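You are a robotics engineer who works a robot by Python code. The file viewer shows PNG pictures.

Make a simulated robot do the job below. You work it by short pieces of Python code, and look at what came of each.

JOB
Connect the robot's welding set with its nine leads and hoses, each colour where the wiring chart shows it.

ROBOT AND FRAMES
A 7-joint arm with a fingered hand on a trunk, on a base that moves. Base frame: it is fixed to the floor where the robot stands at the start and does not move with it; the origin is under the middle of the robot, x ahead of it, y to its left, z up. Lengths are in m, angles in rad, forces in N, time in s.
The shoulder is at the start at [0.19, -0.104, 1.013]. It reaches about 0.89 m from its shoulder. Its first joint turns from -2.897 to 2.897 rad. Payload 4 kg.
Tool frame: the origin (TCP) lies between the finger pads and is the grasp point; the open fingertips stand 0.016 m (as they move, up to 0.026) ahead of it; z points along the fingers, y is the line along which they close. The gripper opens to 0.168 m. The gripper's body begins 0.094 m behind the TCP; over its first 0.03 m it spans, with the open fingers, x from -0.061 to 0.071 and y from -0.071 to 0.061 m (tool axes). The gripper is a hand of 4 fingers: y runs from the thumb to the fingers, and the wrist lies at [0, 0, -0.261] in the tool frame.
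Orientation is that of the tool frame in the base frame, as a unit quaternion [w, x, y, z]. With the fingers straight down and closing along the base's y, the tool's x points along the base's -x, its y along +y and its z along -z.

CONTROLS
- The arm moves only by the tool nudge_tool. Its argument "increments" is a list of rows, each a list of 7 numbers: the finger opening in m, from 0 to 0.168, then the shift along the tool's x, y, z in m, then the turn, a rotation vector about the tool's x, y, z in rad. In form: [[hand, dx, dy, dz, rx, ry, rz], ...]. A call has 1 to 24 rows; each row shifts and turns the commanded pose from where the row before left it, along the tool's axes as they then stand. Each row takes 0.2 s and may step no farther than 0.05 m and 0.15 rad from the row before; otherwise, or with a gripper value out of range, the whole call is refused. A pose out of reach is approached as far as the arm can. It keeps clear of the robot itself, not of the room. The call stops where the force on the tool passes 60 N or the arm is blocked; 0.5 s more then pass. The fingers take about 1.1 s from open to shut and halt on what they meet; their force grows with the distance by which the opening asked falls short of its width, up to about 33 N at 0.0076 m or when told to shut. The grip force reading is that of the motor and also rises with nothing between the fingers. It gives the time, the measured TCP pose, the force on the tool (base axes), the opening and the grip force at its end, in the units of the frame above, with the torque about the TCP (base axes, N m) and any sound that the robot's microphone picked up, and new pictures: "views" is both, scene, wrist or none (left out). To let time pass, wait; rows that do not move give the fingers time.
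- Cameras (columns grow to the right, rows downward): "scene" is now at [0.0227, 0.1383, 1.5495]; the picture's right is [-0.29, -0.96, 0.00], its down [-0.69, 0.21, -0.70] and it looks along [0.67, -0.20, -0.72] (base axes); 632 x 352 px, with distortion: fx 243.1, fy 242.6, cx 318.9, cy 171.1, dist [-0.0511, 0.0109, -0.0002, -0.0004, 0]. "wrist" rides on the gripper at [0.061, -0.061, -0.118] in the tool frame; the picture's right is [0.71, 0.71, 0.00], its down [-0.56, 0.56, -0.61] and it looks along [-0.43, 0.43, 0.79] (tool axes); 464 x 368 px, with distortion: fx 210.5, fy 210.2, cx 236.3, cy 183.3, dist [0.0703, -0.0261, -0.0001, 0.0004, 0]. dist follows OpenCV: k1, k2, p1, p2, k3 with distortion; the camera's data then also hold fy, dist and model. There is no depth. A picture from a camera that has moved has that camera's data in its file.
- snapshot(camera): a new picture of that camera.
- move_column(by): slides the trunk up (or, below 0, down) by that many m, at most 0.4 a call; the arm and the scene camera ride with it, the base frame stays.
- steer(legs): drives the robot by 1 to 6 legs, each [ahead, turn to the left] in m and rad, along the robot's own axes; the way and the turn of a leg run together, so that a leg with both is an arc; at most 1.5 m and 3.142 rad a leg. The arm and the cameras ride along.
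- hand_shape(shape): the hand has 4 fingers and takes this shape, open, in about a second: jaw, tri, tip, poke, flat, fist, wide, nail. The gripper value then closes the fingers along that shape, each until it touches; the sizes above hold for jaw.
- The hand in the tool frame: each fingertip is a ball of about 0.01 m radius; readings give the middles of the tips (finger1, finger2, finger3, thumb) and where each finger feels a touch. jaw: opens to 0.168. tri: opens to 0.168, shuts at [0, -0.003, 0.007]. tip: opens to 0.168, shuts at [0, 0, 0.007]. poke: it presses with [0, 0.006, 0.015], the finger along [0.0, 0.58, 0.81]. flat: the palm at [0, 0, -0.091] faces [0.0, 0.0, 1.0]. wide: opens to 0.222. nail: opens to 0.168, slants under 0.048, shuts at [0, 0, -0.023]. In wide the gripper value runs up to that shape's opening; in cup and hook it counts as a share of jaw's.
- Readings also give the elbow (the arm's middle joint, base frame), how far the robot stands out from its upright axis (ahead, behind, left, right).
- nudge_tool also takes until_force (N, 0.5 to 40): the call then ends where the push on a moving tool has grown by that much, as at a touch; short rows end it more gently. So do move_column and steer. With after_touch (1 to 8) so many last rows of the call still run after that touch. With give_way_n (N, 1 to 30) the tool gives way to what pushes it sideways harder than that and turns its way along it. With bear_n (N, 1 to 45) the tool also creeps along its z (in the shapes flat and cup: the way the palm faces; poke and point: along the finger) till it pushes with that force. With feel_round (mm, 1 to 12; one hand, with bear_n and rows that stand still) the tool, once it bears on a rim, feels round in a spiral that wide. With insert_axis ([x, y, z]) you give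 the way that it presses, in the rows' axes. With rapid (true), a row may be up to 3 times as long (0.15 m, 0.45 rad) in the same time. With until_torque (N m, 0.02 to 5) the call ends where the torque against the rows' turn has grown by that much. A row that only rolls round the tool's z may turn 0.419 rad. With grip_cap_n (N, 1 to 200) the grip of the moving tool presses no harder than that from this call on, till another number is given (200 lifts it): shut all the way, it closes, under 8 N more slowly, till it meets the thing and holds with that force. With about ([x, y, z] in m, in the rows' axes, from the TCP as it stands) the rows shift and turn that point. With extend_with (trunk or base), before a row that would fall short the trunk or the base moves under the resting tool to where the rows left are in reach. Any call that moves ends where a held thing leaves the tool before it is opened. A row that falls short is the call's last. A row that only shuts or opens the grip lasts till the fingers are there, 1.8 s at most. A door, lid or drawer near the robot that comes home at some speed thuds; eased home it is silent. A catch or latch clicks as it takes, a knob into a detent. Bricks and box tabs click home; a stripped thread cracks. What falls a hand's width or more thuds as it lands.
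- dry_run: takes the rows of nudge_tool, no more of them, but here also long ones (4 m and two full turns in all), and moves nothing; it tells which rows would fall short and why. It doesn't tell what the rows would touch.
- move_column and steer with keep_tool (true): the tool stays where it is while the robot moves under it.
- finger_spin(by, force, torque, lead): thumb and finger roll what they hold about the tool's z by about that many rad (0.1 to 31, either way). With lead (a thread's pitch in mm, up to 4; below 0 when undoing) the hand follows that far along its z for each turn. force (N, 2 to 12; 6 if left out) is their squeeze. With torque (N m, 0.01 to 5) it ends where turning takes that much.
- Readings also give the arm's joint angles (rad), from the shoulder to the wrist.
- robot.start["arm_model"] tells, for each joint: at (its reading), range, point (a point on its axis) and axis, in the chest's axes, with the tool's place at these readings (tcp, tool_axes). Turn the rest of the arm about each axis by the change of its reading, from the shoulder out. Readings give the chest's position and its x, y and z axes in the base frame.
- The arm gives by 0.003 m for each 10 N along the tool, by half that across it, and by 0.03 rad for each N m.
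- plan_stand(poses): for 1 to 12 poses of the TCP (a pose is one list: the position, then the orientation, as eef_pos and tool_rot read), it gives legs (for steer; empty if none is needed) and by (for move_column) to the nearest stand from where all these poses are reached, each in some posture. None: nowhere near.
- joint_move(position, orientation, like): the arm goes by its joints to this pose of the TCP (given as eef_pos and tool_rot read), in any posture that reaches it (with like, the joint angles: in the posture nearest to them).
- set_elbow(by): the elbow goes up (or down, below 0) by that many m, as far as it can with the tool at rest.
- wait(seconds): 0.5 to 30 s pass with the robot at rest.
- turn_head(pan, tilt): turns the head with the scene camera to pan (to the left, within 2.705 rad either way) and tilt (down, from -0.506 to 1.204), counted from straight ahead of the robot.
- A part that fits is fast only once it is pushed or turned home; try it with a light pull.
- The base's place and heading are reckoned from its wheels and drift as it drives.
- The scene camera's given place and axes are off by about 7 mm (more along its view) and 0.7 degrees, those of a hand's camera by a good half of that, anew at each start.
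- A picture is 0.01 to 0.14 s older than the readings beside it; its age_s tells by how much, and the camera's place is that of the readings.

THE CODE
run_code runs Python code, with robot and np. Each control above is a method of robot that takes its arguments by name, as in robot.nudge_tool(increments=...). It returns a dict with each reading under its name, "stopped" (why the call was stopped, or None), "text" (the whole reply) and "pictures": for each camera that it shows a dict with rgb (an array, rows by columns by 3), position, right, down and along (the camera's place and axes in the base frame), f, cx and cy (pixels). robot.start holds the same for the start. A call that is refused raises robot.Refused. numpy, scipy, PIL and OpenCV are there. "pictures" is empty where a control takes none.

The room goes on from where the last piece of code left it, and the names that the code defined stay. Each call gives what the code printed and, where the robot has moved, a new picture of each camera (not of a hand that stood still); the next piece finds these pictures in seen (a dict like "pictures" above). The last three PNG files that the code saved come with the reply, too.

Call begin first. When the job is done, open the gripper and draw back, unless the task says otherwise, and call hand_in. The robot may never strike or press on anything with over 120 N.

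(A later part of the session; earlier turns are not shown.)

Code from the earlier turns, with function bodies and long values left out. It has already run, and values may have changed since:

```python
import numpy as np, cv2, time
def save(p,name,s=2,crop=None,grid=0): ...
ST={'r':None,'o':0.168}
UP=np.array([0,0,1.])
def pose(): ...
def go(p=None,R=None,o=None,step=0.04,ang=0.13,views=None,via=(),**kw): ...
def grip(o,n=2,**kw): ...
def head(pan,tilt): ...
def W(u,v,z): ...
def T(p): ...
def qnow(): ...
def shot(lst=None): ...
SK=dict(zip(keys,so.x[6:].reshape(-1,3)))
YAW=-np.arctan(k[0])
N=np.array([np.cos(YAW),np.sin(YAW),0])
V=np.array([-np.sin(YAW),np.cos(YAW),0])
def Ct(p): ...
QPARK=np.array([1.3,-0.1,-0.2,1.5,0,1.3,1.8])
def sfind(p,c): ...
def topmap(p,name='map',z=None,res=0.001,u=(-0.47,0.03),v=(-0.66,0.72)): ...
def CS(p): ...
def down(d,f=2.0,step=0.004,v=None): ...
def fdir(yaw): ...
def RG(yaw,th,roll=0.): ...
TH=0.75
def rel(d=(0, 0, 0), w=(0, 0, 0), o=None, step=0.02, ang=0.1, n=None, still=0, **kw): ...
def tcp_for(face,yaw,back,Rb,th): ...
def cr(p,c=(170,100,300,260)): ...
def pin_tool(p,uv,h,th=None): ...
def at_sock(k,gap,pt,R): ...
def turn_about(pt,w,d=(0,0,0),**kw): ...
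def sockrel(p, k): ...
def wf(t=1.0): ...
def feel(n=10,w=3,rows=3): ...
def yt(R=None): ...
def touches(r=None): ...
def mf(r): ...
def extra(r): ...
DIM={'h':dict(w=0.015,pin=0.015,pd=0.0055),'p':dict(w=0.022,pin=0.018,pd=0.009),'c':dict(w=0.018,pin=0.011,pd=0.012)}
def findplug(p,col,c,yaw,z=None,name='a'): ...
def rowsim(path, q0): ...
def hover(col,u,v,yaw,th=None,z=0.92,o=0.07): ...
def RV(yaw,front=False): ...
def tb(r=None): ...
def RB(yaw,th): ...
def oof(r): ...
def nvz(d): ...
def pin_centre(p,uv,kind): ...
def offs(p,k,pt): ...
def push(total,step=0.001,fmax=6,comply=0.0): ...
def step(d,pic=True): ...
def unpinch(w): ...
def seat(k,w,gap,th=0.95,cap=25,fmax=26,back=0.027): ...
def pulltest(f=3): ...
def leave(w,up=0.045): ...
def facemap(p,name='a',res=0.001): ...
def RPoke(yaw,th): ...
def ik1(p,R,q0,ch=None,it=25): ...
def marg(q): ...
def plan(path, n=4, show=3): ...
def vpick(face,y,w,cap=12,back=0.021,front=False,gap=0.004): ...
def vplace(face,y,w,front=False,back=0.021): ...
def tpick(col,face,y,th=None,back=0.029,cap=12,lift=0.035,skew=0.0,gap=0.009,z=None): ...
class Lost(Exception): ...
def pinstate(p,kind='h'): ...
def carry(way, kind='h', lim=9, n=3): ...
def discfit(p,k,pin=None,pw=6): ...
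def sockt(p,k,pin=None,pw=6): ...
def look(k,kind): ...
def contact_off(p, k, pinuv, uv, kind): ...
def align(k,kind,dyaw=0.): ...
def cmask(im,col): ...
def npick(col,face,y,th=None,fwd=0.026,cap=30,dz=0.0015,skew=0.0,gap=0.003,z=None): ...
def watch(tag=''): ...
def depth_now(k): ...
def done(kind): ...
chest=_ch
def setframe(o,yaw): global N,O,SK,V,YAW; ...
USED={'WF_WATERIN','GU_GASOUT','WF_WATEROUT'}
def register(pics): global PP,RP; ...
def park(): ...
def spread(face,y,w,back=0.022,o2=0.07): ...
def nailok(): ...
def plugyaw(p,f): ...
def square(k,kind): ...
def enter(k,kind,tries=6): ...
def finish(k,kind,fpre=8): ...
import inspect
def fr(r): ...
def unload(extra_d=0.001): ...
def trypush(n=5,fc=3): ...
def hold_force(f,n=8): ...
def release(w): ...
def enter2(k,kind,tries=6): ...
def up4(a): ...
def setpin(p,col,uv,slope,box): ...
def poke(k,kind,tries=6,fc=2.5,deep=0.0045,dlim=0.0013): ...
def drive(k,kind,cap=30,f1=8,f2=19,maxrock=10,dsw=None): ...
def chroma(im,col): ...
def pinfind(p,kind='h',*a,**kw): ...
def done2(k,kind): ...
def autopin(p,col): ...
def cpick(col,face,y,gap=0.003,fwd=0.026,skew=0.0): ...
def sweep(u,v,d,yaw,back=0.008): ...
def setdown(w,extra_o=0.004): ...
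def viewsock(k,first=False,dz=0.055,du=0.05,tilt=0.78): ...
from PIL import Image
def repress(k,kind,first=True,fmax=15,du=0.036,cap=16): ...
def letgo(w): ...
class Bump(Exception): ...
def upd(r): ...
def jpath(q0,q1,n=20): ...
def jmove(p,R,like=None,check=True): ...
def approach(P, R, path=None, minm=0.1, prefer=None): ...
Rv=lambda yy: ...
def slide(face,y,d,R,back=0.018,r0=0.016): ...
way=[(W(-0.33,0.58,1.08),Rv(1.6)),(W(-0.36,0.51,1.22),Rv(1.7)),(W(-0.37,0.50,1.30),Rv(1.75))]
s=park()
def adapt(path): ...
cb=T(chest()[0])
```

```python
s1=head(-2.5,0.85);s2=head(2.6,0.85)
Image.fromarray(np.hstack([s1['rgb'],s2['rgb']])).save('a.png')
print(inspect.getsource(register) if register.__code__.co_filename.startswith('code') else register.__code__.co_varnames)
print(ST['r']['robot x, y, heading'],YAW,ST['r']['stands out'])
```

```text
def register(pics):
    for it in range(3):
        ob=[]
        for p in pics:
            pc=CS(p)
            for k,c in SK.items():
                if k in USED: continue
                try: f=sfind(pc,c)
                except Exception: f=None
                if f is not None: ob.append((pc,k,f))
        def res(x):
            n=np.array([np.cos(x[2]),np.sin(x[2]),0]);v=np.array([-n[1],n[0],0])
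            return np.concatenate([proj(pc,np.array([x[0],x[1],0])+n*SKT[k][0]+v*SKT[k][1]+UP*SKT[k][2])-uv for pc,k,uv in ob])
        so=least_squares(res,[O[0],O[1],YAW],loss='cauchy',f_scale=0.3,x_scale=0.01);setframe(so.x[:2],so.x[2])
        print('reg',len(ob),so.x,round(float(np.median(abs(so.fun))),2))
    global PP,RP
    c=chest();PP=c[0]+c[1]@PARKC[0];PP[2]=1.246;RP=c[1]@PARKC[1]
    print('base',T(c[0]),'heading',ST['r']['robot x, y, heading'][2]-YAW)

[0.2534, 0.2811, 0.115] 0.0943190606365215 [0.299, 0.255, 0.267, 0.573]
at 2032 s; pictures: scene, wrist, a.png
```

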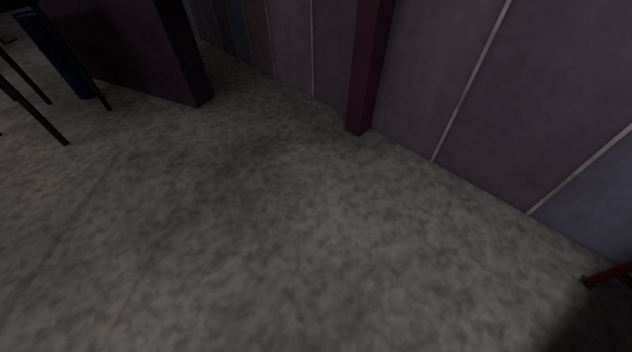

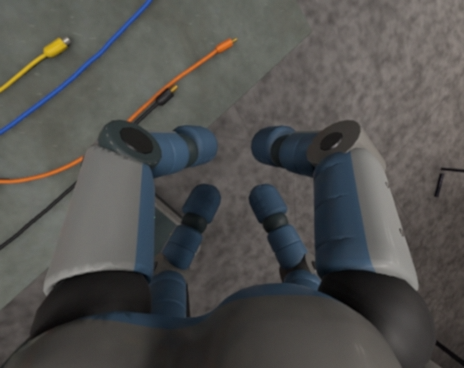

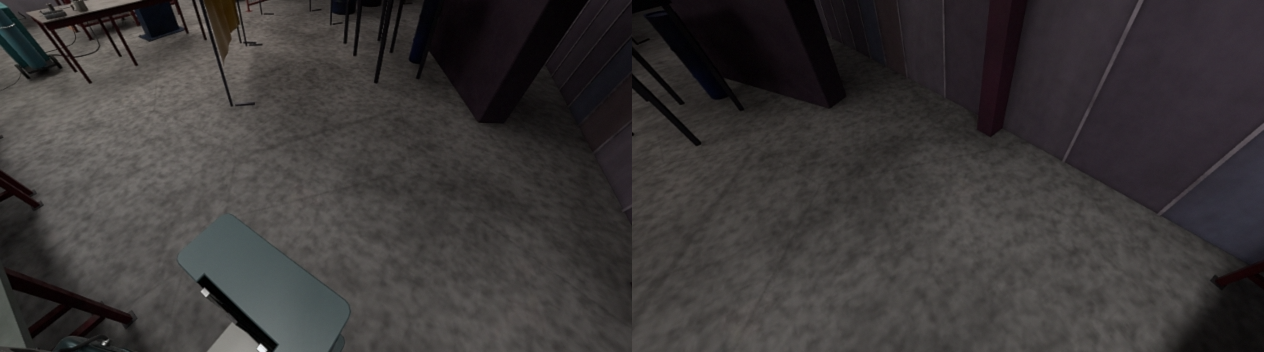

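```python
head(0,0.75)
r=upd(robot.steer(legs=[[-0.12,0],[0,0.829],[-0.503,0],[0,-0.85]]));print(r['stopped'],r['robot x, y, heading'],T(chest()[0]))
if not r['stopped']:
    r=upd(robot.steer(legs=[[0.30,0]]));print(r['stopped'],r['robot x, y, heading'],T(chest()[0]))
    s=head(-0.2,0.65);register([s]);facemap(CS(s))
```

```text
None [-0.1626, -0.1455, 0.085] [-1.1551 -0.0457  1.0928]
None [0.1418, -0.1205, 0.092] [-0.8497 -0.0451  1.0922]
reg 8 [0.9759 0.0084 0.0991] 0.06
reg 8 [0.9759 0.0084 0.0988] 0.06
reg 8 [0.9759 0.0084 0.0988] 0.07
base [-0.845  -0.0438  1.0932] heading -0.006849678617305205
at 2046 s; pictures: scene, wrist, a.png
```

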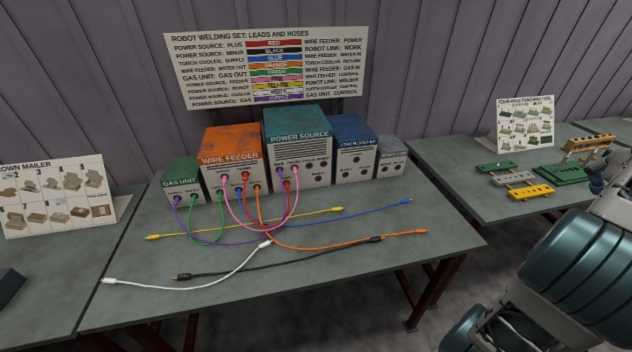

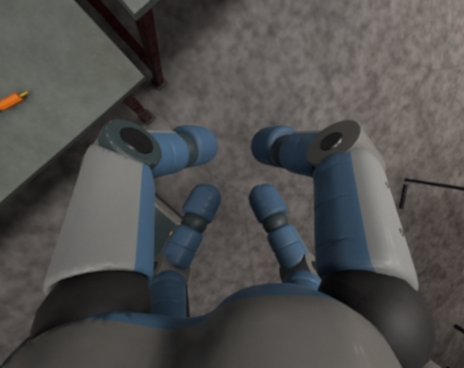

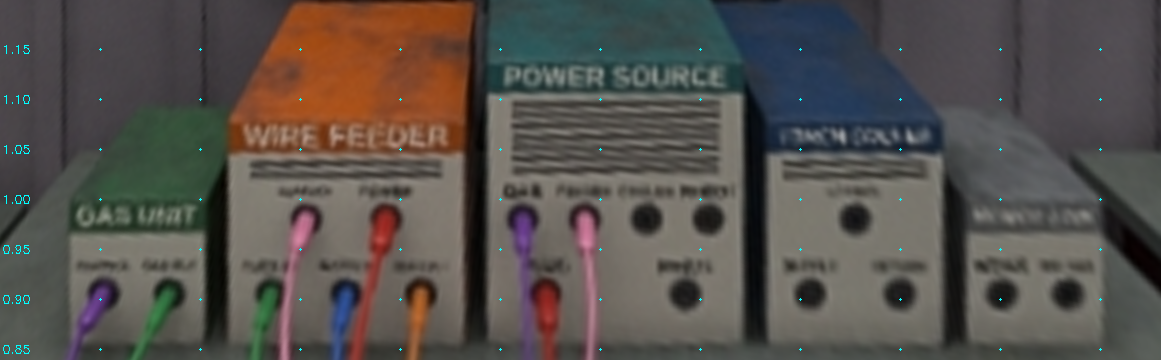

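```python
r=upd(robot.steer(legs=[[0.143,0]]));print(r['stopped'],r['robot x, y, heading'],T(chest()[0]))
pics=[head(-0.35,0.7),head(0.1,0.65),head(-0.1,0.75)];register(pics)
s=pics[-1];topmap(CS(s))
```

```text
None [0.2839, -0.1012, 0.096] [-0.7016 -0.0444  1.0927]
reg 24 [0.9778 0.0089 0.0986] 0.08
reg 24 [0.9778 0.0089 0.0985] 0.08
reg 24 [0.9778 0.009  0.0985] 0.08
base [-0.7035 -0.0451  1.0927] heading -0.002507649787476876
at 2052 s; pictures: scene, wrist, map.png
```

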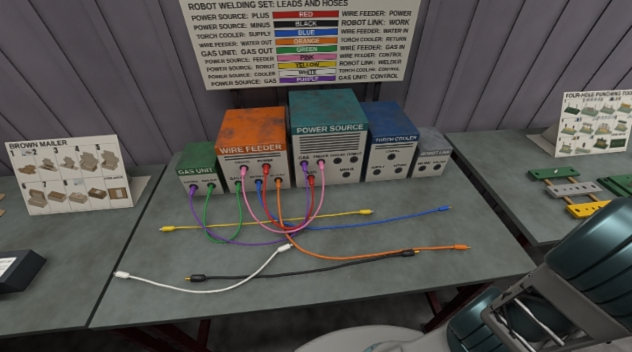

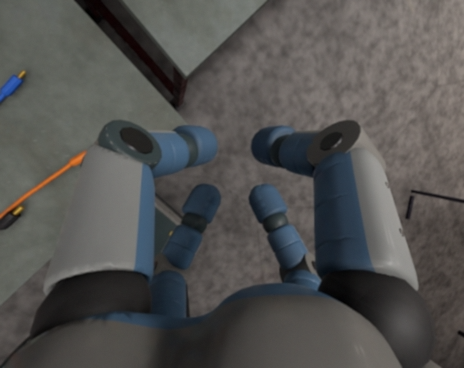

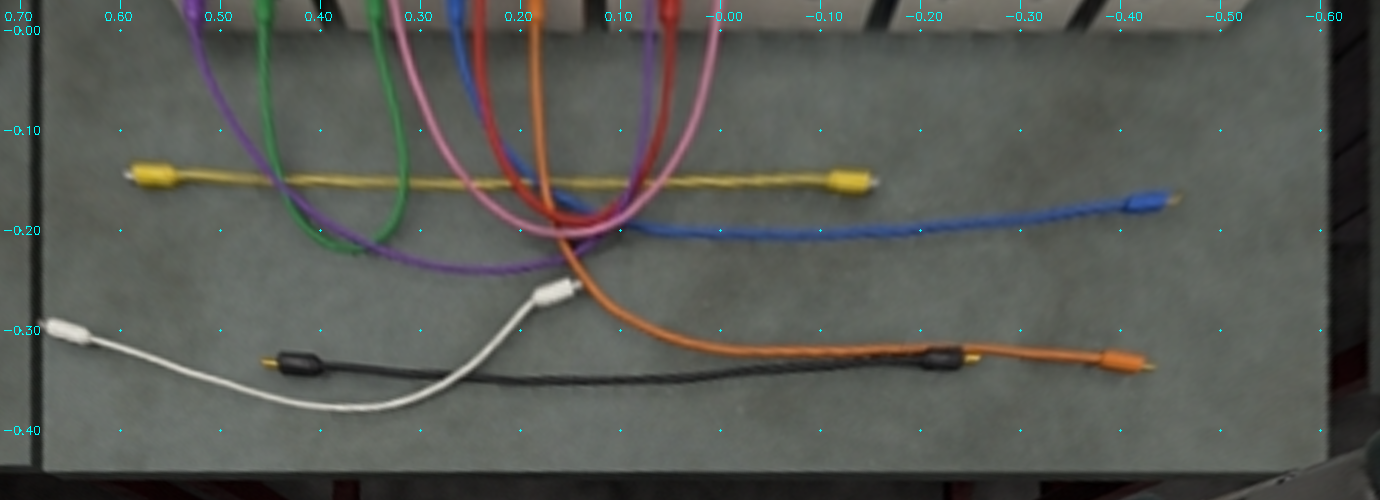

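```python
k='TC_SUPPLY';kind='h';y=-1.42;face=W(-0.169,-0.445,0.8575)
g=face-fdir(y)*0.026+UP*0.02
way=[(W(-0.165,-0.40,0.90),RG(-1.25,TH)),(W(-0.135,-0.33,0.91),RG(-0.8,TH)),(W(-0.095,-0.245,0.92),RG(-0.3,TH))]
path=[(g,RG(y,TH))]+way+[(SK[k]-N*0.06+UP*0.018,RG(0,TH)),(SK[k]-N*0.025+UP*0.012,RG(0,0.95))]
o=plan([(g+UP*0.13-N*0.05,RG(y,TH))]+path,show=5)
approach(g+UP*0.13-N*0.05,RG(y,TH),path)
c=T(face-fdir(y)*0.02);fy=hover('blue',c[0],c[1],y);face,y=fy
```

```text
plan 0.3 [-1.2   1.93  0.78  1.12  0.53  0.55  2.6 ] [-1.2   2.04  0.96  1.3  -0.66  0.11  1.86]
  plan 0.22 [-1.    1.75  0.64  1.37  0.48  0.45  2.65] [-1.    1.87  0.85  1.51 -0.67  0.03  1.78]
  plan 0.17 [-0.8   1.57  0.51  1.58  0.46  0.38  2.68] [-0.8   1.68  0.76  1.71 -0.69 -0.04  1.7 ]
  plan 0.11 [-0.6   1.36  0.39  1.76  0.45  0.32  2.72] [-0.6   1.49  0.67  1.89 -0.69 -0.11  1.64]
  plan 0.04 [-0.4   1.13  0.28  1.92  0.47  0.28  2.76] [-0.4   1.27  0.6   2.05 -0.69 -0.18  1.6 ]
  posture 0.3 [-1.2   1.93  0.78  1.12  0.53  0.55  2.6 ] [-1.2   2.04  0.96  1.3  -0.66  0.11  1.86]
  jpath umax -0.195 zmin 1.007
plug [-0.1705 -0.4423  0.8575] yaw -1.468 len 0.0444 w 0.0164
at 2058 s; pictures: scene, wrist, a.png
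```

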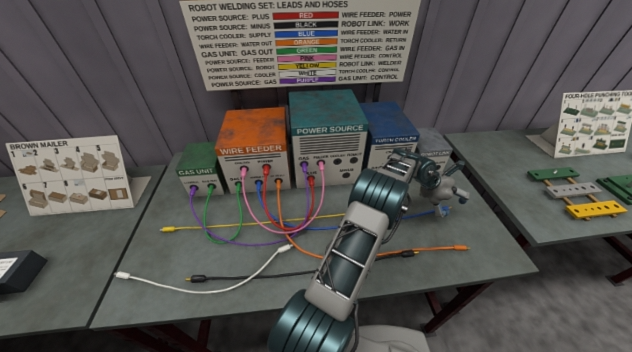

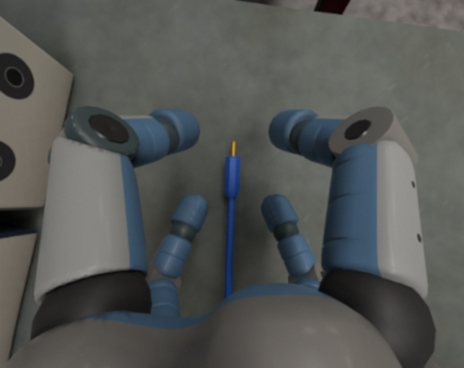

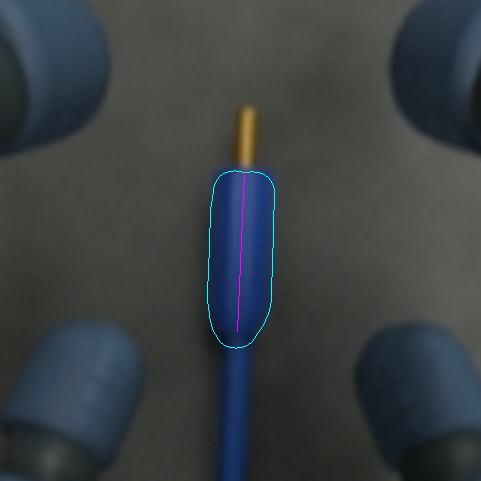

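```python
ST['guard']=True
p=npick('blue',face,y,fwd=0.026,cap=30,dz=0.0015)
grip(0.0,1,grip_cap_n=16);p0=watch('table')
rel(UP*0.012,step=0.004,still=3);p1=watch('lift');print(ST['h'])
save(np.hstack([cr(x,(180,110,290,230)) for x in (p0,p1)]),'a',4)
```

```text
plug [-0.1709 -0.4431  0.8575] yaw -1.471 len 0.0448 w 0.0158
  T [-0.1735 -0.4161  0.8785] F [ 0.1892 -0.1192  0.2   ] o 0.0304 gf 0.0 r [0.0235, 0.0241, 0.0245, 0.0245] touch [None, [-0.0057, 0.0249, 0.0169], [-0.025, 0.006, 0.0165], None] [] stopped in row 9: the force on the tool changed by as much a
  T [-0.1748 -0.4153  0.8808] F [-0.1284  0.0227  1.6   ] o 0.006 gf 29.9 r [0.0074, 0.0176, 0.0115, 0.0083] touch [None, [-0.0052, 0.0172, 0.0141], [-0.0108, 0.0051, 0.013], None] [] 
   table [-0.1747 -0.4152  0.881 ] pin [242.  128.8] r [0.0176, 0.0127] [[-0.0063, 0.0169, 0.0143], [-0.012, 0.0043, 0.0136]] 16.1
   lift [-0.1738 -0.4178  0.8912] pin [242.  128.4] r [0.0176, 0.0127] [[-0.0056, 0.0169, 0.014], [-0.0124, 0.0044, 0.014]] 16.1
-0.0233000000000001
at 2074 s; pictures: scene, wrist, a.png
```

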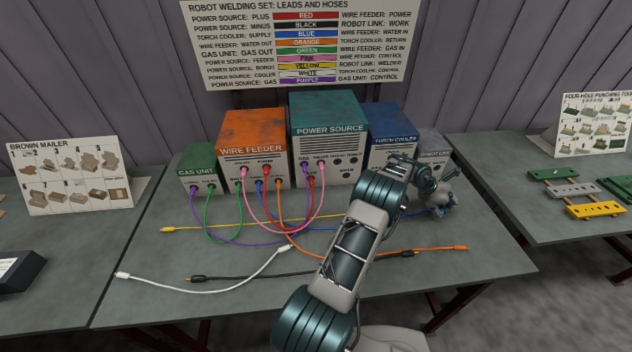

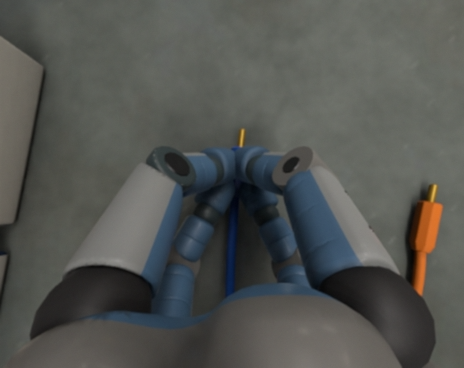

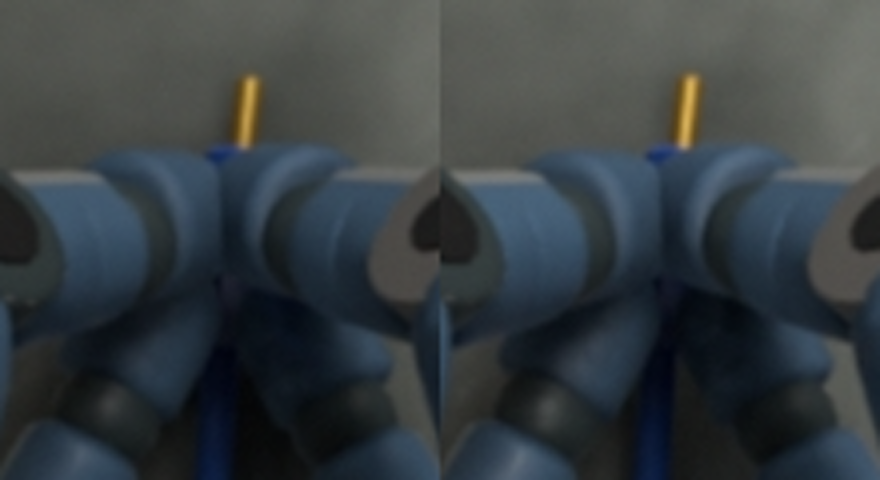

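```python
def unpick(w):
    ST['guard']=False;down(0.016,1.5,0.002)
    grip(oof((w/2+0.0077)*2**.5+0.004),3,grip_cap_n=200);rel(UP*0.04,step=0.01);ST['guard']=True
unpick(0.015)
c=T(face-fdir(y)*0.02);fy=hover('blue',c[0],c[1],y);face,y=fy
p=npick('blue',face,y,fwd=0.023,cap=30,dz=0.001)
grip(0.0,1,grip_cap_n=16);p0=watch('table')
rel(UP*0.012,step=0.004,still=3);p1=watch('lift');print(ST['h'])
save(np.hstack([cr(x,(180,110,290,230)) for x in (p0,p1)]),'a',4)
```

```text
plug [-0.1711 -0.4442  0.8575] yaw -1.511 len 0.0449 w 0.0162
plug [-0.1717 -0.4437  0.8575] yaw -1.51 len 0.0448 w 0.0158
  T [-0.1734 -0.4197  0.8774] F [-0.7863  0.1782  2.1   ] o 0.0304 gf 0.1 r [0.0244, 0.0239, 0.024, 0.0253] touch [None, [-0.0065, 0.0257, 0.0165], [-0.0247, 0.0058, 0.0168], None] [] stopped in row 10: the force on the tool changed by as much 
  T [-0.1728 -0.4201  0.8778] F [-0.1672  0.0366 -0.2   ] o 0.0073 gf 29.9 r [0.0095, 0.0177, 0.0175, 0.006] touch [None, [-0.0045, 0.0153, 0.0071], [-0.0145, 0.0055, 0.0068], None] [] 
   table [-0.1728 -0.4201  0.8778] pin [234.2 130.3] r [0.0191, 0.0183] [[-0.005, 0.0157, 0.0057], [-0.015, 0.0046, 0.0075]] 16.3
   lift [-0.1728 -0.4198  0.8876] pin [234.1 130.2] r [0.0191, 0.0183] [[-0.006, 0.0162, 0.0067], [-0.016, 0.0048, 0.0076]] 16.2
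-0.020300000000000096
at 2099 s; pictures: scene, wrist, a.png
```

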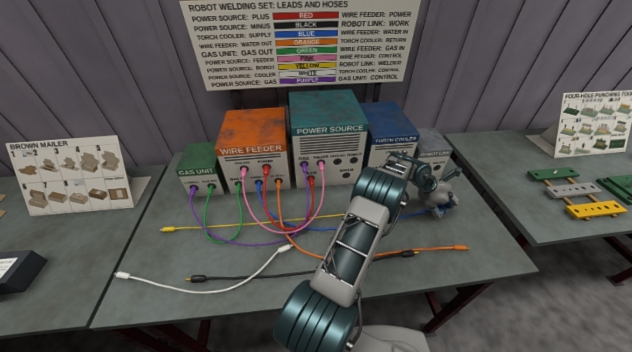

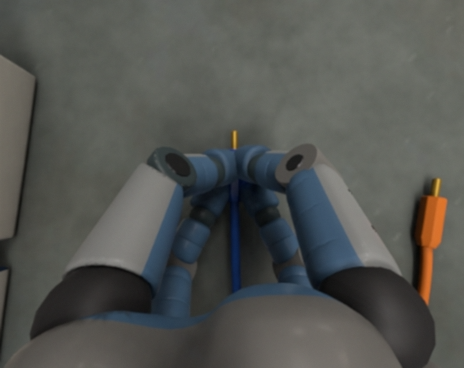

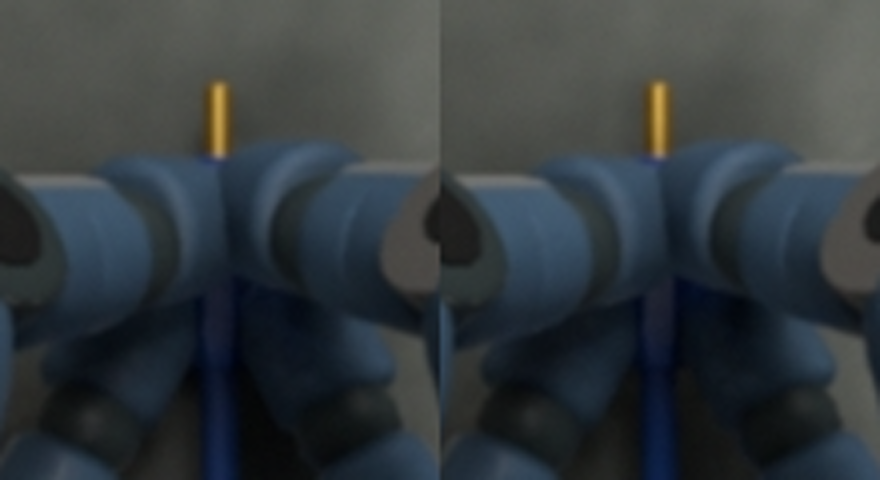

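```python
pt=pin_centre(p1,pinfind(p1)[0],kind);print(pt)
R1=RG(0,0.78);P=at_sock(k,0.022,pt,R1);print(T(P))
p=carry([(W(-0.168,-0.405,0.892),RG(-1.25,TH)),(W(-0.135,-0.335,0.90),RG(-0.8,TH)),(W(-0.095,-0.25,0.915),RG(-0.3,TH)),(P,R1)],kind,lim=5)
save(p,'b',4,crop=(160,60,310,230))
```

```text
[ 0.0117 -0.0116  0.0431]
[-0.064  -0.2103  0.9256]
   at [-0.1683 -0.4065  0.8934] -1.26 pin [234.4 130.2] r [0.0191, 0.0183] [0.1 0.  0. ] q7 2.662
   at [-0.1515 -0.372   0.8966] -1.02 pin [234.4 130.2] r [0.0191, 0.0183] [-0.3  0.2 -0.4] q7 2.532
   at [-0.1336 -0.3336  0.9012] -0.81 pin [234.3 130.2] r [0.0191, 0.0183] [ 0.5 -0.1 -0.6] q7 2.4
   at [-0.1147 -0.2914  0.9079] -0.55 pin [234.3 130.4] r [0.0191, 0.0183] [ 0.2 -0.2 -0.3] q7 2.211
   at [-0.0969 -0.2497  0.9148] -0.3 pin [234.2 130.2] r [0.0191, 0.0185] [ 0.   0.1 -0.3] q7 2.046
   at [-0.064  -0.2105  0.9266] 0.0 pin [236.3 129.8] r [0.016, 0.0145] [ 0.1 -0.2 -0.4] q7 1.881
at 2118 s; pictures: scene, wrist, b.png
```

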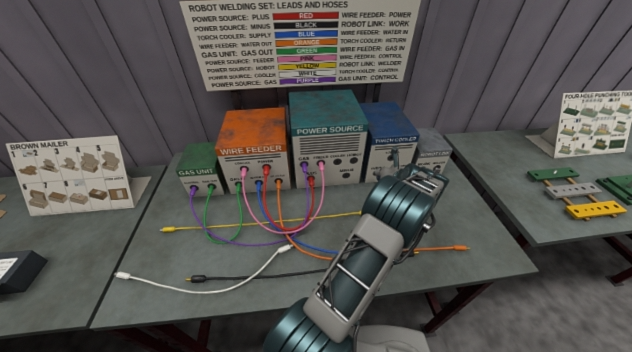

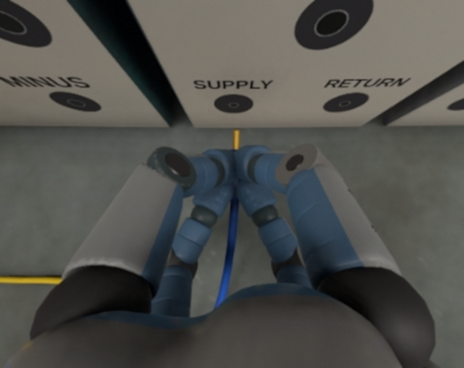

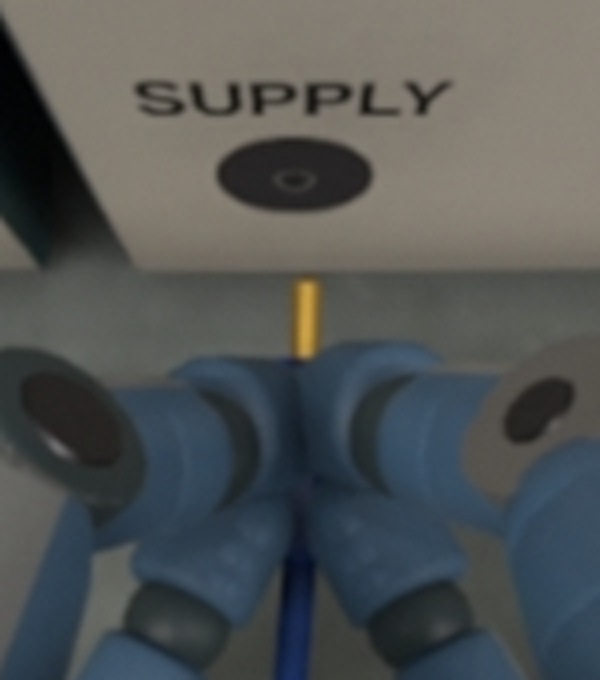

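```python
ST['h']=-0.0215;ST['guard']=False
square(k,kind)
ok=enter2(k,kind,6);print(ok,T(pose()[0]),yt());tb()
```

```text
plug yaw -0.043
 far [0.0213 0.0012 0.0012] 362 [236.4 129.7]
 near [ 0.0051  0.0007 -0.0006] 330 [236.4 129.4] [ 0.3978  0.1617 -0.09  ]
  [0.002  0.0011 0.0008] yaw 0.002
  try 0 moved 0.004 [-0.0407 -0.2113  0.9255] F [-2.8 -0.7 -0.4] depth 0.0012 off [ 0.94 -1.73] pin-hole [ 1.24 -1.65] 346
  try 1 moved 0.004 [-0.0409 -0.2093  0.9243] F [-3.  -0.8 -0.7] depth 0.0012 off [-0.55 -1.07] pin-hole [-0.66 -1.43] 325
  try 2 moved 0.007 [-0.036  -0.2093  0.9209] F [-3.5  0.5 -0.2] depth 0.005 off [ 0.07 -0.39] pin-hole [ 0.1  -1.05] 366
True [-0.036  -0.2093  0.9209] (np.float64(0.04576752161776377), np.float64(0.7712054316730333), np.float64(-0.001657546904054615))
  T [-0.036  -0.2093  0.9209] F [-3.4393  0.3801 -0.56  ] o 0.0073 gf 16.5 r [0.0101, 0.0159, 0.0145, 0.0071] touch [None, [-0.0047, 0.0163, 0.0153], [-0.0144, 0.0048, 0.0141], None] []
at 2152 s; pictures: scene, wrist, a.png
```

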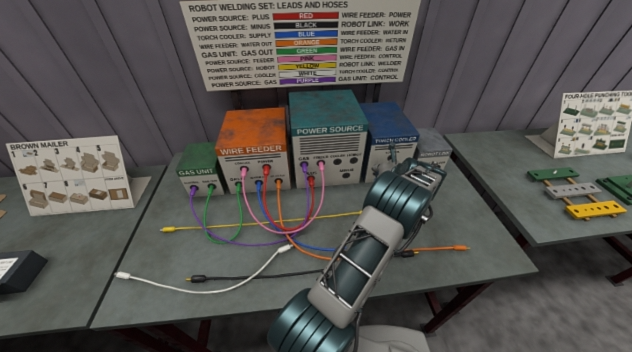

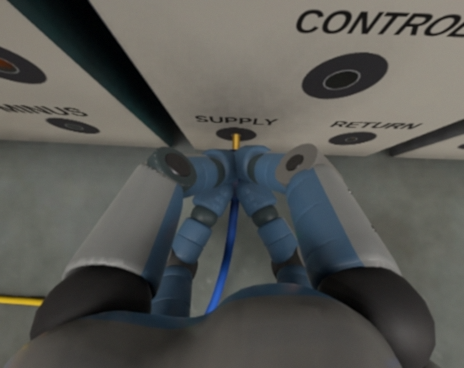

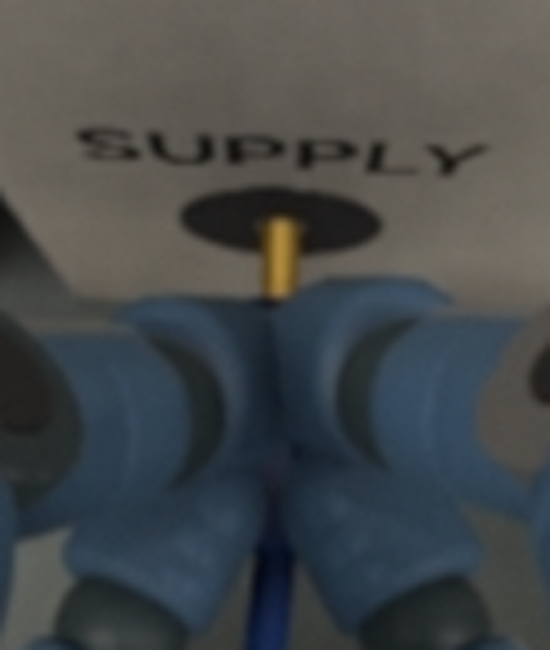

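```python
ST['pt']=ST['pt']+pose()[1].T@(UP*0.004-N*0.0012)
turn_about(ST['pt']-pose()[1].T@N*0.002,V*0.09,ang=0.02);r=rel(still=3);print(fr(r),depth_now(k),yt())
for i in range(7):
    r=push(0.0015,step=0.0015,fmax=8,comply=1.0);dep=depth_now(k);print(round(dep,4),[round(float(np.hypot(*x[:2])),4) for x in r['fingertips'][1:3]])
    if fr(r)[0]<-8 or extra(r) or dep>0.0095 or r['stopped']: break
p=shot();save(p,'a',5,crop=(180,90,290,220))
```

```text
[-1.  -0.5 -0.4] 0.00448786552178749 (np.float64(0.05107608961552127), np.float64(0.6811890854675551), np.float64(-0.010332456515201503))
    [-0.0346 -0.2083  0.9262] [-2.9 -0.4  0.1] o 0.0073 15.5 [] 
0.0045 [0.0159, 0.0145]
    [-0.0332 -0.2109  0.926 ] [-5.1 -0.6 -0.1] o 0.0073 15.7 [] 
0.0055 [0.0159, 0.0145]
    [-0.0311 -0.2097  0.9246] [-3.7 -0.5 -0.3] o 0.0073 16.3 [] 
0.0081 [0.0159, 0.0145]
    [-0.0297 -0.2096  0.9257] [-4.8  0.1 -0.1] o 0.0073 16.1 [] 
0.0091 [0.0159, 0.0145]
    [-0.0294 -0.2092  0.9262] [-6.7  0.4  0.1] o 0.0073 16.2 [] 
0.0094 [0.0159, 0.0145]
    [-0.0254 -0.2105  0.9277] [-5.3  0.1  0.6] o 0.0074 16.6 [] 
0.0124 [0.0147, 0.0145]
at 2172 s; pictures: scene, wrist, a.png
```

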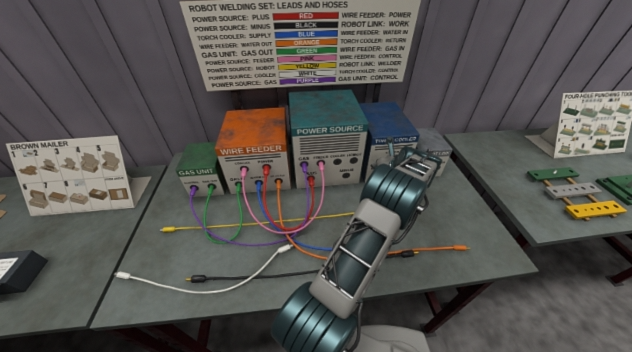

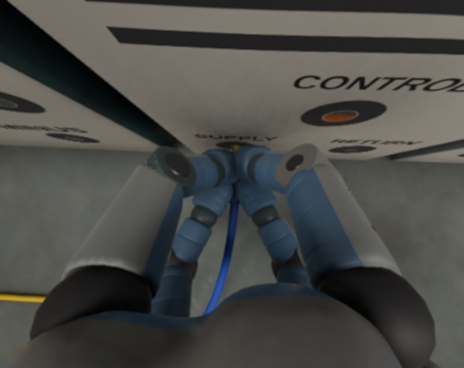

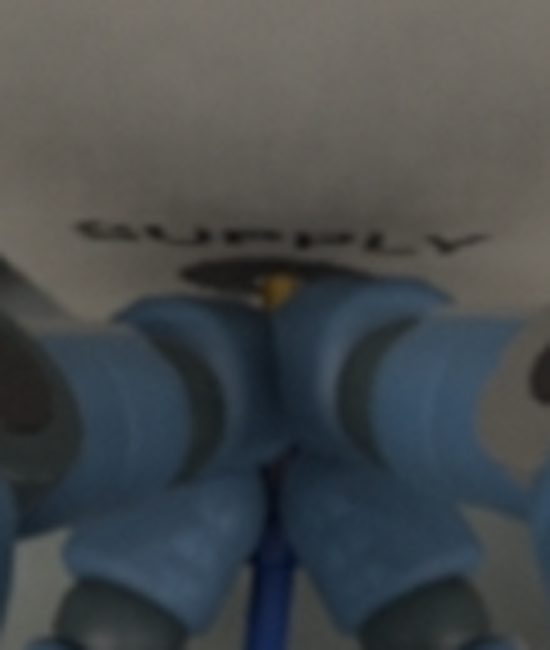

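```python
for i in range(7):
    r=push(0.0012,step=0.0012,fmax=13,comply=1.0);t=touches(r);print([round(float(np.hypot(*x[:2])),4) for x in r['fingertips'][1:3]],t)
    if fr(r)[0]<-13 or extra(r) or r['stopped'] or t[1] is None or t[2] is None or T(r['eef_pos'])[0]>-0.0205: break
p=shot();save(p,'a',5,crop=(180,90,290,220))
```

```text
[-0.0252 -0.2108  0.928 ] [-7.8  0.5  0.2] o 0.0074 15.6 [] 
[0.0147, 0.0145] [None, [-0.0049, 0.016, 0.0143], [-0.0153, 0.0052, 0.0136], None]
    [-0.0232 -0.2099  0.9264] [-4.3 -0.5 -0.1] o 0.0073 15.7 [] 
[0.0147, 0.0151] [None, [-0.0056, 0.0151, 0.0139], [-0.0145, 0.0047, 0.0137], None]
    [-0.0237 -0.2109  0.9291] [-3.2  1.   4.6] o 0.0002 14.5 [] 
[0.0078, 0.0163] [None, [-0.0001, 0.0047, 0.0111], [-0.0137, 0.0058, 0.0155], None]
    [-0.0202 -0.208   0.9287] [-3.   1.8  2.4] o 0.0002 15.6 [] 
[0.0062, 0.0124] [None, None, None, None]
at 2179 s; pictures: scene, wrist, a.png
```

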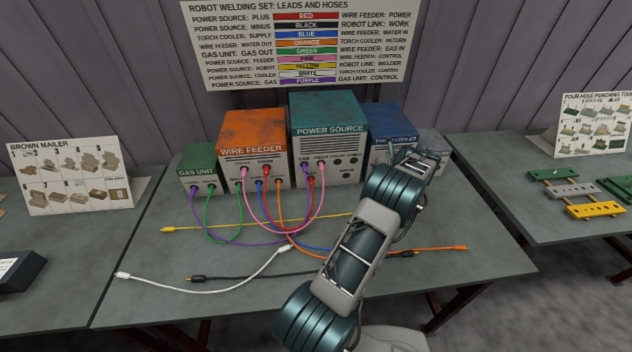

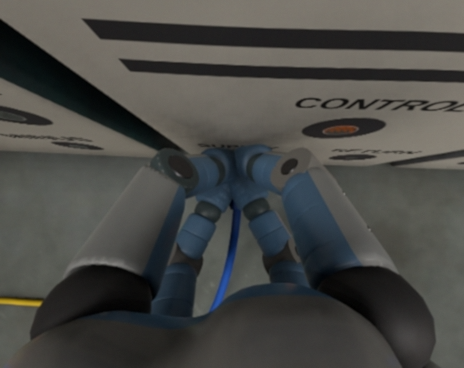

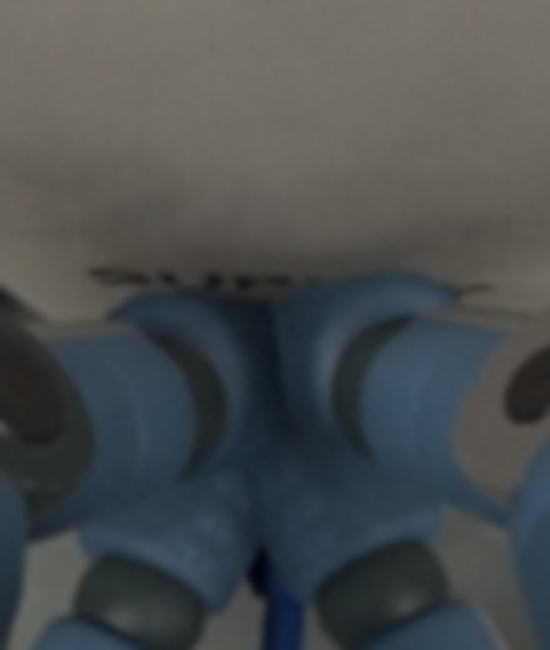

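```python
r=rel(UP*0.006-N*0.002,step=0.003,still=2);print(fr(r))
r=rel(UP*0.004-N*0.014,step=0.005,still=1);print(fr(r))
r=rel(-N*0.004,o=oof(0.028),still=3,grip_cap_n=200);print(fr(r))
p=shot()
pa,pb=seat(k,0.015,0.003)
save(np.hstack([cr(x,(180,100,290,230)) for x in (p,pa,pb)]),'a',4)
```

```text
[-0.4  0.1 -0.2]
[-0.3 -0.3  1.6]
[-0.6 -0.1  0.1]
adj [ 0.0027 -0.0006 -0.0052] 222
  T [-0.0366 -0.2099  0.9107] F [-0.235   0.1639  0.2   ] o 0.0392 gf 0.0 r [0.0293, 0.0308, 0.0303, 0.0296] touch [None, None, None, None] [] 
  T [-0.0355 -0.2091  0.9108] F [-0.2269  0.0425  0.37  ] o 0.0125 gf 24.4 r [0.0137, 0.0158, 0.0156, 0.0132] touch [[0.0081, -0.0017, 0.0089], [-0.0008, 0.011, 0.004], [-0.01, 0.0014, 0.0047], [0.0009, -0.0073, 0.0076]] [] 
    [-0.0354 -0.2093  0.9107] [-1.8  0.6  3.4] o 0.0124 25.7 [] 
    [-0.0351 -0.2096  0.9106] [-5.8  1.1  3.5] o 0.0129 24.7 [] 
    [-0.0348 -0.2096  0.9105] [-9.6  1.4  2.8] o 0.0128 25.1 [] 
    [-0.0336 -0.2103  0.9116] [-10.8   1.1   1.8] o 0.0129 24.6 [] 
    [-0.0313 -0.2099  0.9115] [-11.5   1.    1.7] o 0.0125 25.4 [] 
    [-0.0292 -0.21    0.9104] [-11.5   0.8   1.6] o 0.013 24.7 ['heard: snap'] 
    [-0.0292 -0.2099  0.9104] [-12.3   0.6   1.9] o 0.0125 24.9 [] 
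  T [-0.0292 -0.2099  0.9104] F [-12.3372   0.6364   1.7   ] o 0.0125 gf 24.9 r [0.0137, 0.0158, 0.0156, 0.0132] touch [[0.0077, -0.0013, 0.0075], [0.0001, 0.0109, 0.0033], [-0.0101, 0.0011, 0.0053], [0.0007, -0.0071, 0.0087]] []
at 2197 s; pictures: scene, wrist, a.png
```

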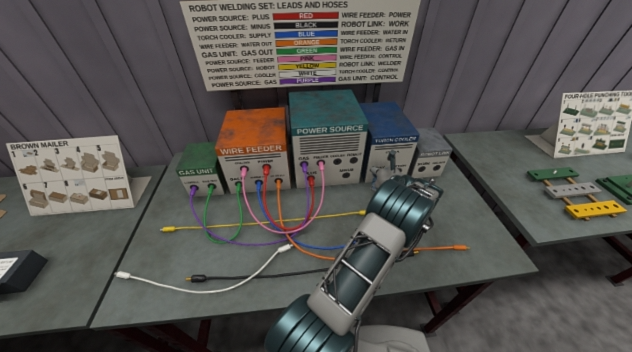

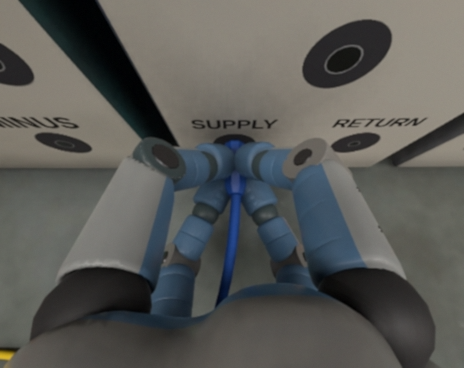

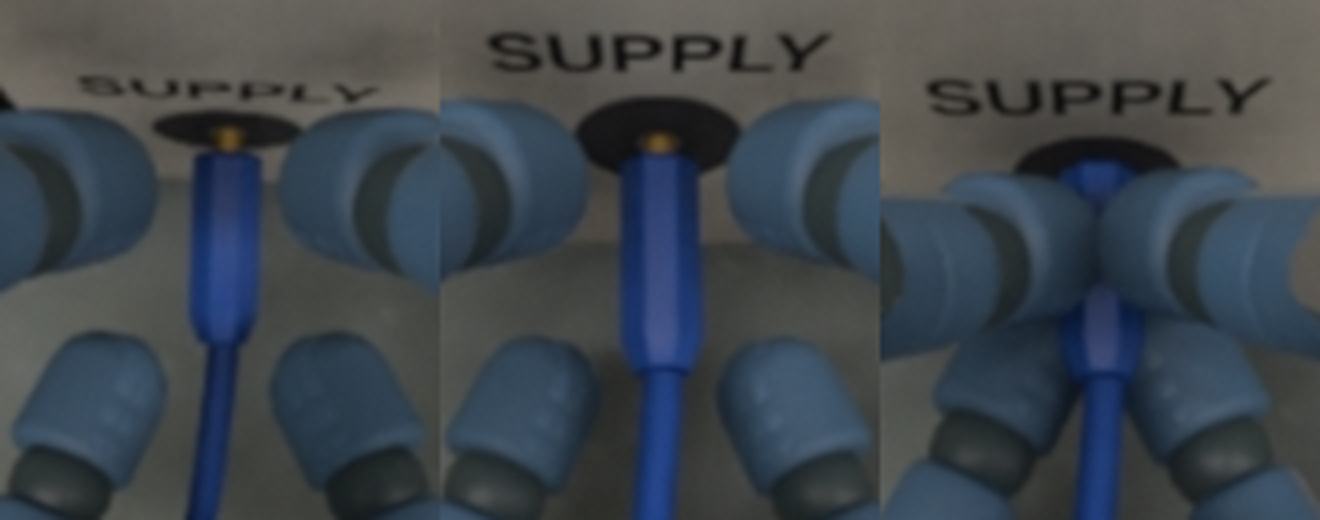

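```python
def press(f,n=6):
    r=ST['r']
    for i in range(n):
        F=fr(r)
        if F[0]<-f: break
        r=rel(N*float(np.clip((f+F[0])/3000,0.0008,0.003)),step=0.0015,still=2)
    print('  press',fr(r),T(r['eef_pos']),extra(r))
def done3(k,kind,pk=True):
    ST['guard']=False;press(14,3);pulltest(2.5);press(9);letgo(DIM[kind]['w']);USED.add(k)
    im=viewsock(k);Image.fromarray(im).save('a.png');ST['guard']=True
    if pk: return park()
s=done3(k,kind)
```

```text
press [-15.    1.3   1.9] [-0.0291 -0.2099  0.9104] []
   pull [-0.0294 -0.2099  0.9103] [-6.2  0.   1.2] []
   pull [-0.0297 -0.2094  0.9109] [-0.8 -1.5 -1.9] []
   pull [-0.0294 -0.2089  0.9124] [ 1.5 -1.4 -0.6] []
   pull [-0.0296 -0.2089  0.9126] [ 4.6 -0.5 -1.3] []
  press [-10.    1.2   0.2] [-0.0291 -0.2092  0.9127] []
  soft [-3.5 -0.8 -0.1] 3.1
  rel [-0.2 -0.3  0.4] 0.1
  rel [ 0.3  0.1 -0.3]
  rel [0.5 0.7 0.8]
  T [-0.0476 -0.2085  0.9462] F [-0.6168 -0.14   -0.6   ] o 0.0411 gf 0.0 r [0.0312, 0.0296, 0.0304, 0.0303] touch [None, None, None, None] [] 
  jpath umax -0.153 zmin 1.131
at 2226 s; pictures: scene, wrist, a.png, map.png
```

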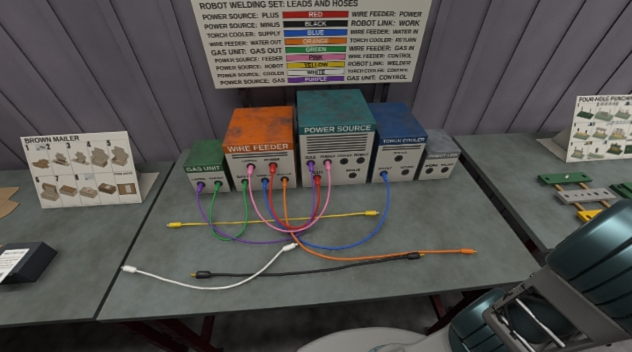

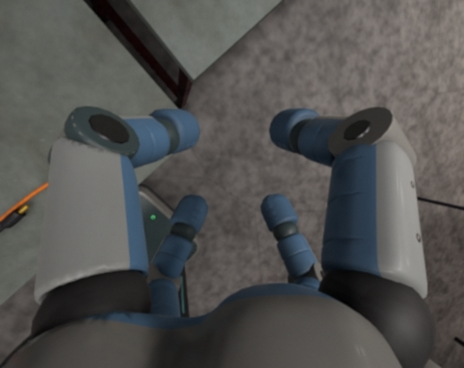

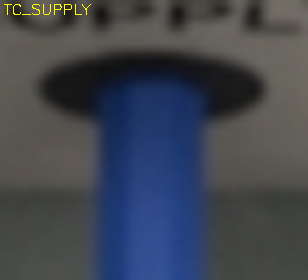

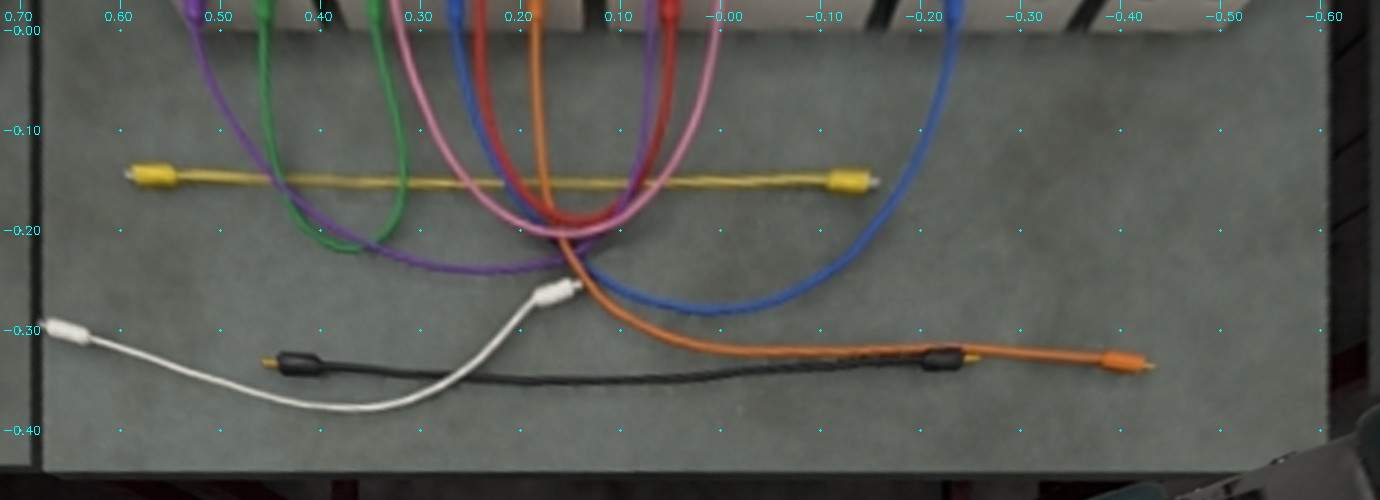

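```python
k='TC_RETURN';kind='h';y=-1.68;face=W(-0.333,-0.422,0.8575)
g=face-fdir(y)*0.023+UP*0.02
way=[(W(-0.30,-0.40,0.895),RG(-1.45,TH)),(W(-0.22,-0.385,0.90),RG(-1.0,TH)),(W(-0.14,-0.345,0.91),RG(-0.5,TH)),(W(-0.09,-0.31,0.92),RG(-0.15,TH))]
path=[(g,RG(y,TH))]+way+[(SK[k]-N*0.06+UP*0.018,RG(0,TH)),(SK[k]-N*0.025+UP*0.012,RG(0,0.95))]
o=plan([(g+UP*0.12,RG(y,TH))]+path,show=5)
approach(g+UP*0.12,RG(y,TH),path,minm=0.05)
c=T(face-fdir(y)*0.02);fy=hover('orange',c[0],c[1],y);face,y=fy
```

```text
plan -0.01 [-1.    1.81  0.46  1.71  0.59  0.36  2.83] [-1.    2.    1.14  0.94 -0.8   0.29  1.91]
  plan -0.04 [-0.8   1.62  0.35  1.88  0.57  0.31  2.86] [-0.8   1.82  0.99  1.25 -0.79  0.19  1.78]
  plan -0.09 [-0.6   1.42  0.24  2.04  0.56  0.27  2.89] [-0.6   1.63  0.87  1.49 -0.78  0.11  1.69]
  plan -0.15 [-0.4   1.19  0.14  2.18  0.57  0.24  2.93] [-0.4   1.42  0.78  1.7  -0.77  0.03  1.62]
  plan -0.25 [-0.2   0.92  0.04  2.31  0.61  0.24  2.99] [-0.2   1.2   0.69  1.87 -0.76 -0.04  1.57]
Traceback (most recent call last):
  File "code189", line 6, in <module>
    approach(g+UP*0.12,RG(y,TH),path,minm=0.05)
    ~~~~~~~~^^^^^^^^^^^^^^^^^^^^^^^^^^^^^^^^^^^
  File "code168", line 5, in approach
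    if o[0][0]<minm: raise Bump('no posture: %.2f'%o[0][0])
                     ^^^^^^^^^^^^^^^^^^^^^^^^^^^^^^^^^^^^^^
Bump: no posture: -0.01
at 2226 s; pictures: none, as the robot has not moved
```

```python
def table_(path):
    for P_,R_ in path:
        o=plan([(P_,R_)],show=0);print(np.round(T(P_),3),{round(x[1][0],1):(round(x[0],2),round(x[1][6],2)) for x in sorted(o,key=lambda x:x[1][0]) if x[1][0]<0.1 and x[1][6]>0})
np.set_printoptions(legacy='1.25')
table_([(g+UP*0.12,RG(y,TH))]+path)
```

```text
[-0.33  -0.399  0.998] {-1.6: (0.07, 2.72), -1.4: (0.22, 2.77), -1.2: (0.2, 2.81), -1.0: (0.17, 2.83), -0.8: (0.14, 2.86), -0.6: (0.11, 2.89), -0.4: (0.07, 2.93), -0.2: (0.01, 2.99), -0.0: (-0.06, 3.06)}
[-0.33  -0.399  0.878] {-1.6: (0.06, 2.93), -1.4: (0.05, 2.96), -1.2: (0.02, 2.98), -1.0: (-0.01, 3.01), -0.8: (-0.04, 3.04), -0.6: (-0.09, 3.09), -0.4: (-0.15, 3.15), -0.2: (-0.25, 3.25)}
[-0.3   -0.4    0.895] {-1.6: (0.02, 2.78), -1.4: (0.17, 2.79), -1.2: (0.21, 2.79), -1.0: (0.2, 2.8), -0.8: (0.19, 2.81), -0.6: (0.17, 2.84), -0.4: (0.12, 2.88), -0.2: (0.04, 2.96), -0.0: (-0.08, 3.08)}
[-0.22  -0.385  0.9  ] {-1.6: (-0.04, 2.47), -1.4: (0.11, 2.45), -1.2: (0.26, 2.42), -1.0: (0.42, 2.4), -0.8: (0.6, 2.38), -0.6: (0.48, 2.38), -0.4: (0.34, 2.39), -0.2: (0.2, 2.43), -0.0: (0.09, 2.52)}
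[-0.14  -0.345  0.91 ] {-1.6: (-0.1, 2.19), -1.4: (0.05, 2.13), -1.2: (0.2, 2.08), -1.0: (0.36, 2.02), -0.8: (0.53, 1.98), -0.6: (0.64, 1.94), -0.4: (0.48, 1.92), -0.2: (0.34, 1.92), -0.0: (0.22, 1.96)}
[-0.09 -0.31  0.92] {-1.4: (0.02, 2.11), -1.2: (0.19, 1.98), -1.0: (0.35, 1.89), -0.8: (0.53, 1.81), -0.6: (0.72, 1.75), -0.4: (0.68, 1.71), -0.2: (0.52, 1.69), -0.0: (0.39, 1.71)}
[-0.06  -0.3    0.925] {-1.0: (0.37, 1.93), -0.8: (0.55, 1.82), -0.6: (0.74, 1.74), -0.4: (0.82, 1.68), -0.2: (0.68, 1.66), -0.0: (0.54, 1.66)}
[-0.025 -0.3    0.919] {-1.0: (0.36, 1.91), -0.8: (0.54, 1.78), -0.6: (0.69, 1.69), -0.4: (0.69, 1.62), -0.2: (0.7, 1.57), -0.0: (0.56, 1.55)}
at 2226 s; pictures: none, as the robot has not moved
```

```python
o=plan([(g+UP*0.12,RG(y+0.05,TH)),(g,RG(y+0.05,TH))],show=3)
x=min(o,key=lambda x:abs(x[1][0]+1.4)+(x[1][6]<0)*9)
jmove(g+UP*0.12,RG(y+0.05,TH),x[1]);print(qnow())
c=T(face-fdir(y)*0.02);fy=hover('orange',c[0],c[1],y+0.05);face,y=fy;print(qnow())
```

```text
plan 0.18 [ 1.4  -1.58  0.2   2.17  1.01  0.67 -2.82] [ 1.4  -1.55  0.53  2.25  0.81  0.4  -2.47]
  plan 0.17 [ 1.2  -1.37  0.1   2.31  0.98  0.64 -2.8 ] [ 1.2  -1.33  0.47  2.39  0.79  0.33 -2.42]
  plan 0.12 [ 1.6  -1.77  0.32  2.    1.04  0.69 -2.88] [ 1.6  -1.75  0.61  2.09  0.84  0.45 -2.54]
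  jpath umax -0.248 zmin 0.998
[-1.339  2.108  0.618  1.454  0.602  0.438  2.773]
plug [-0.3344 -0.4169  0.8575] yaw -1.742 len 0.0422 w 0.0146
[-1.363  2.121  0.74   1.541  0.572  0.271  2.896]
at 2232 s; pictures: scene, wrist, a.png
```

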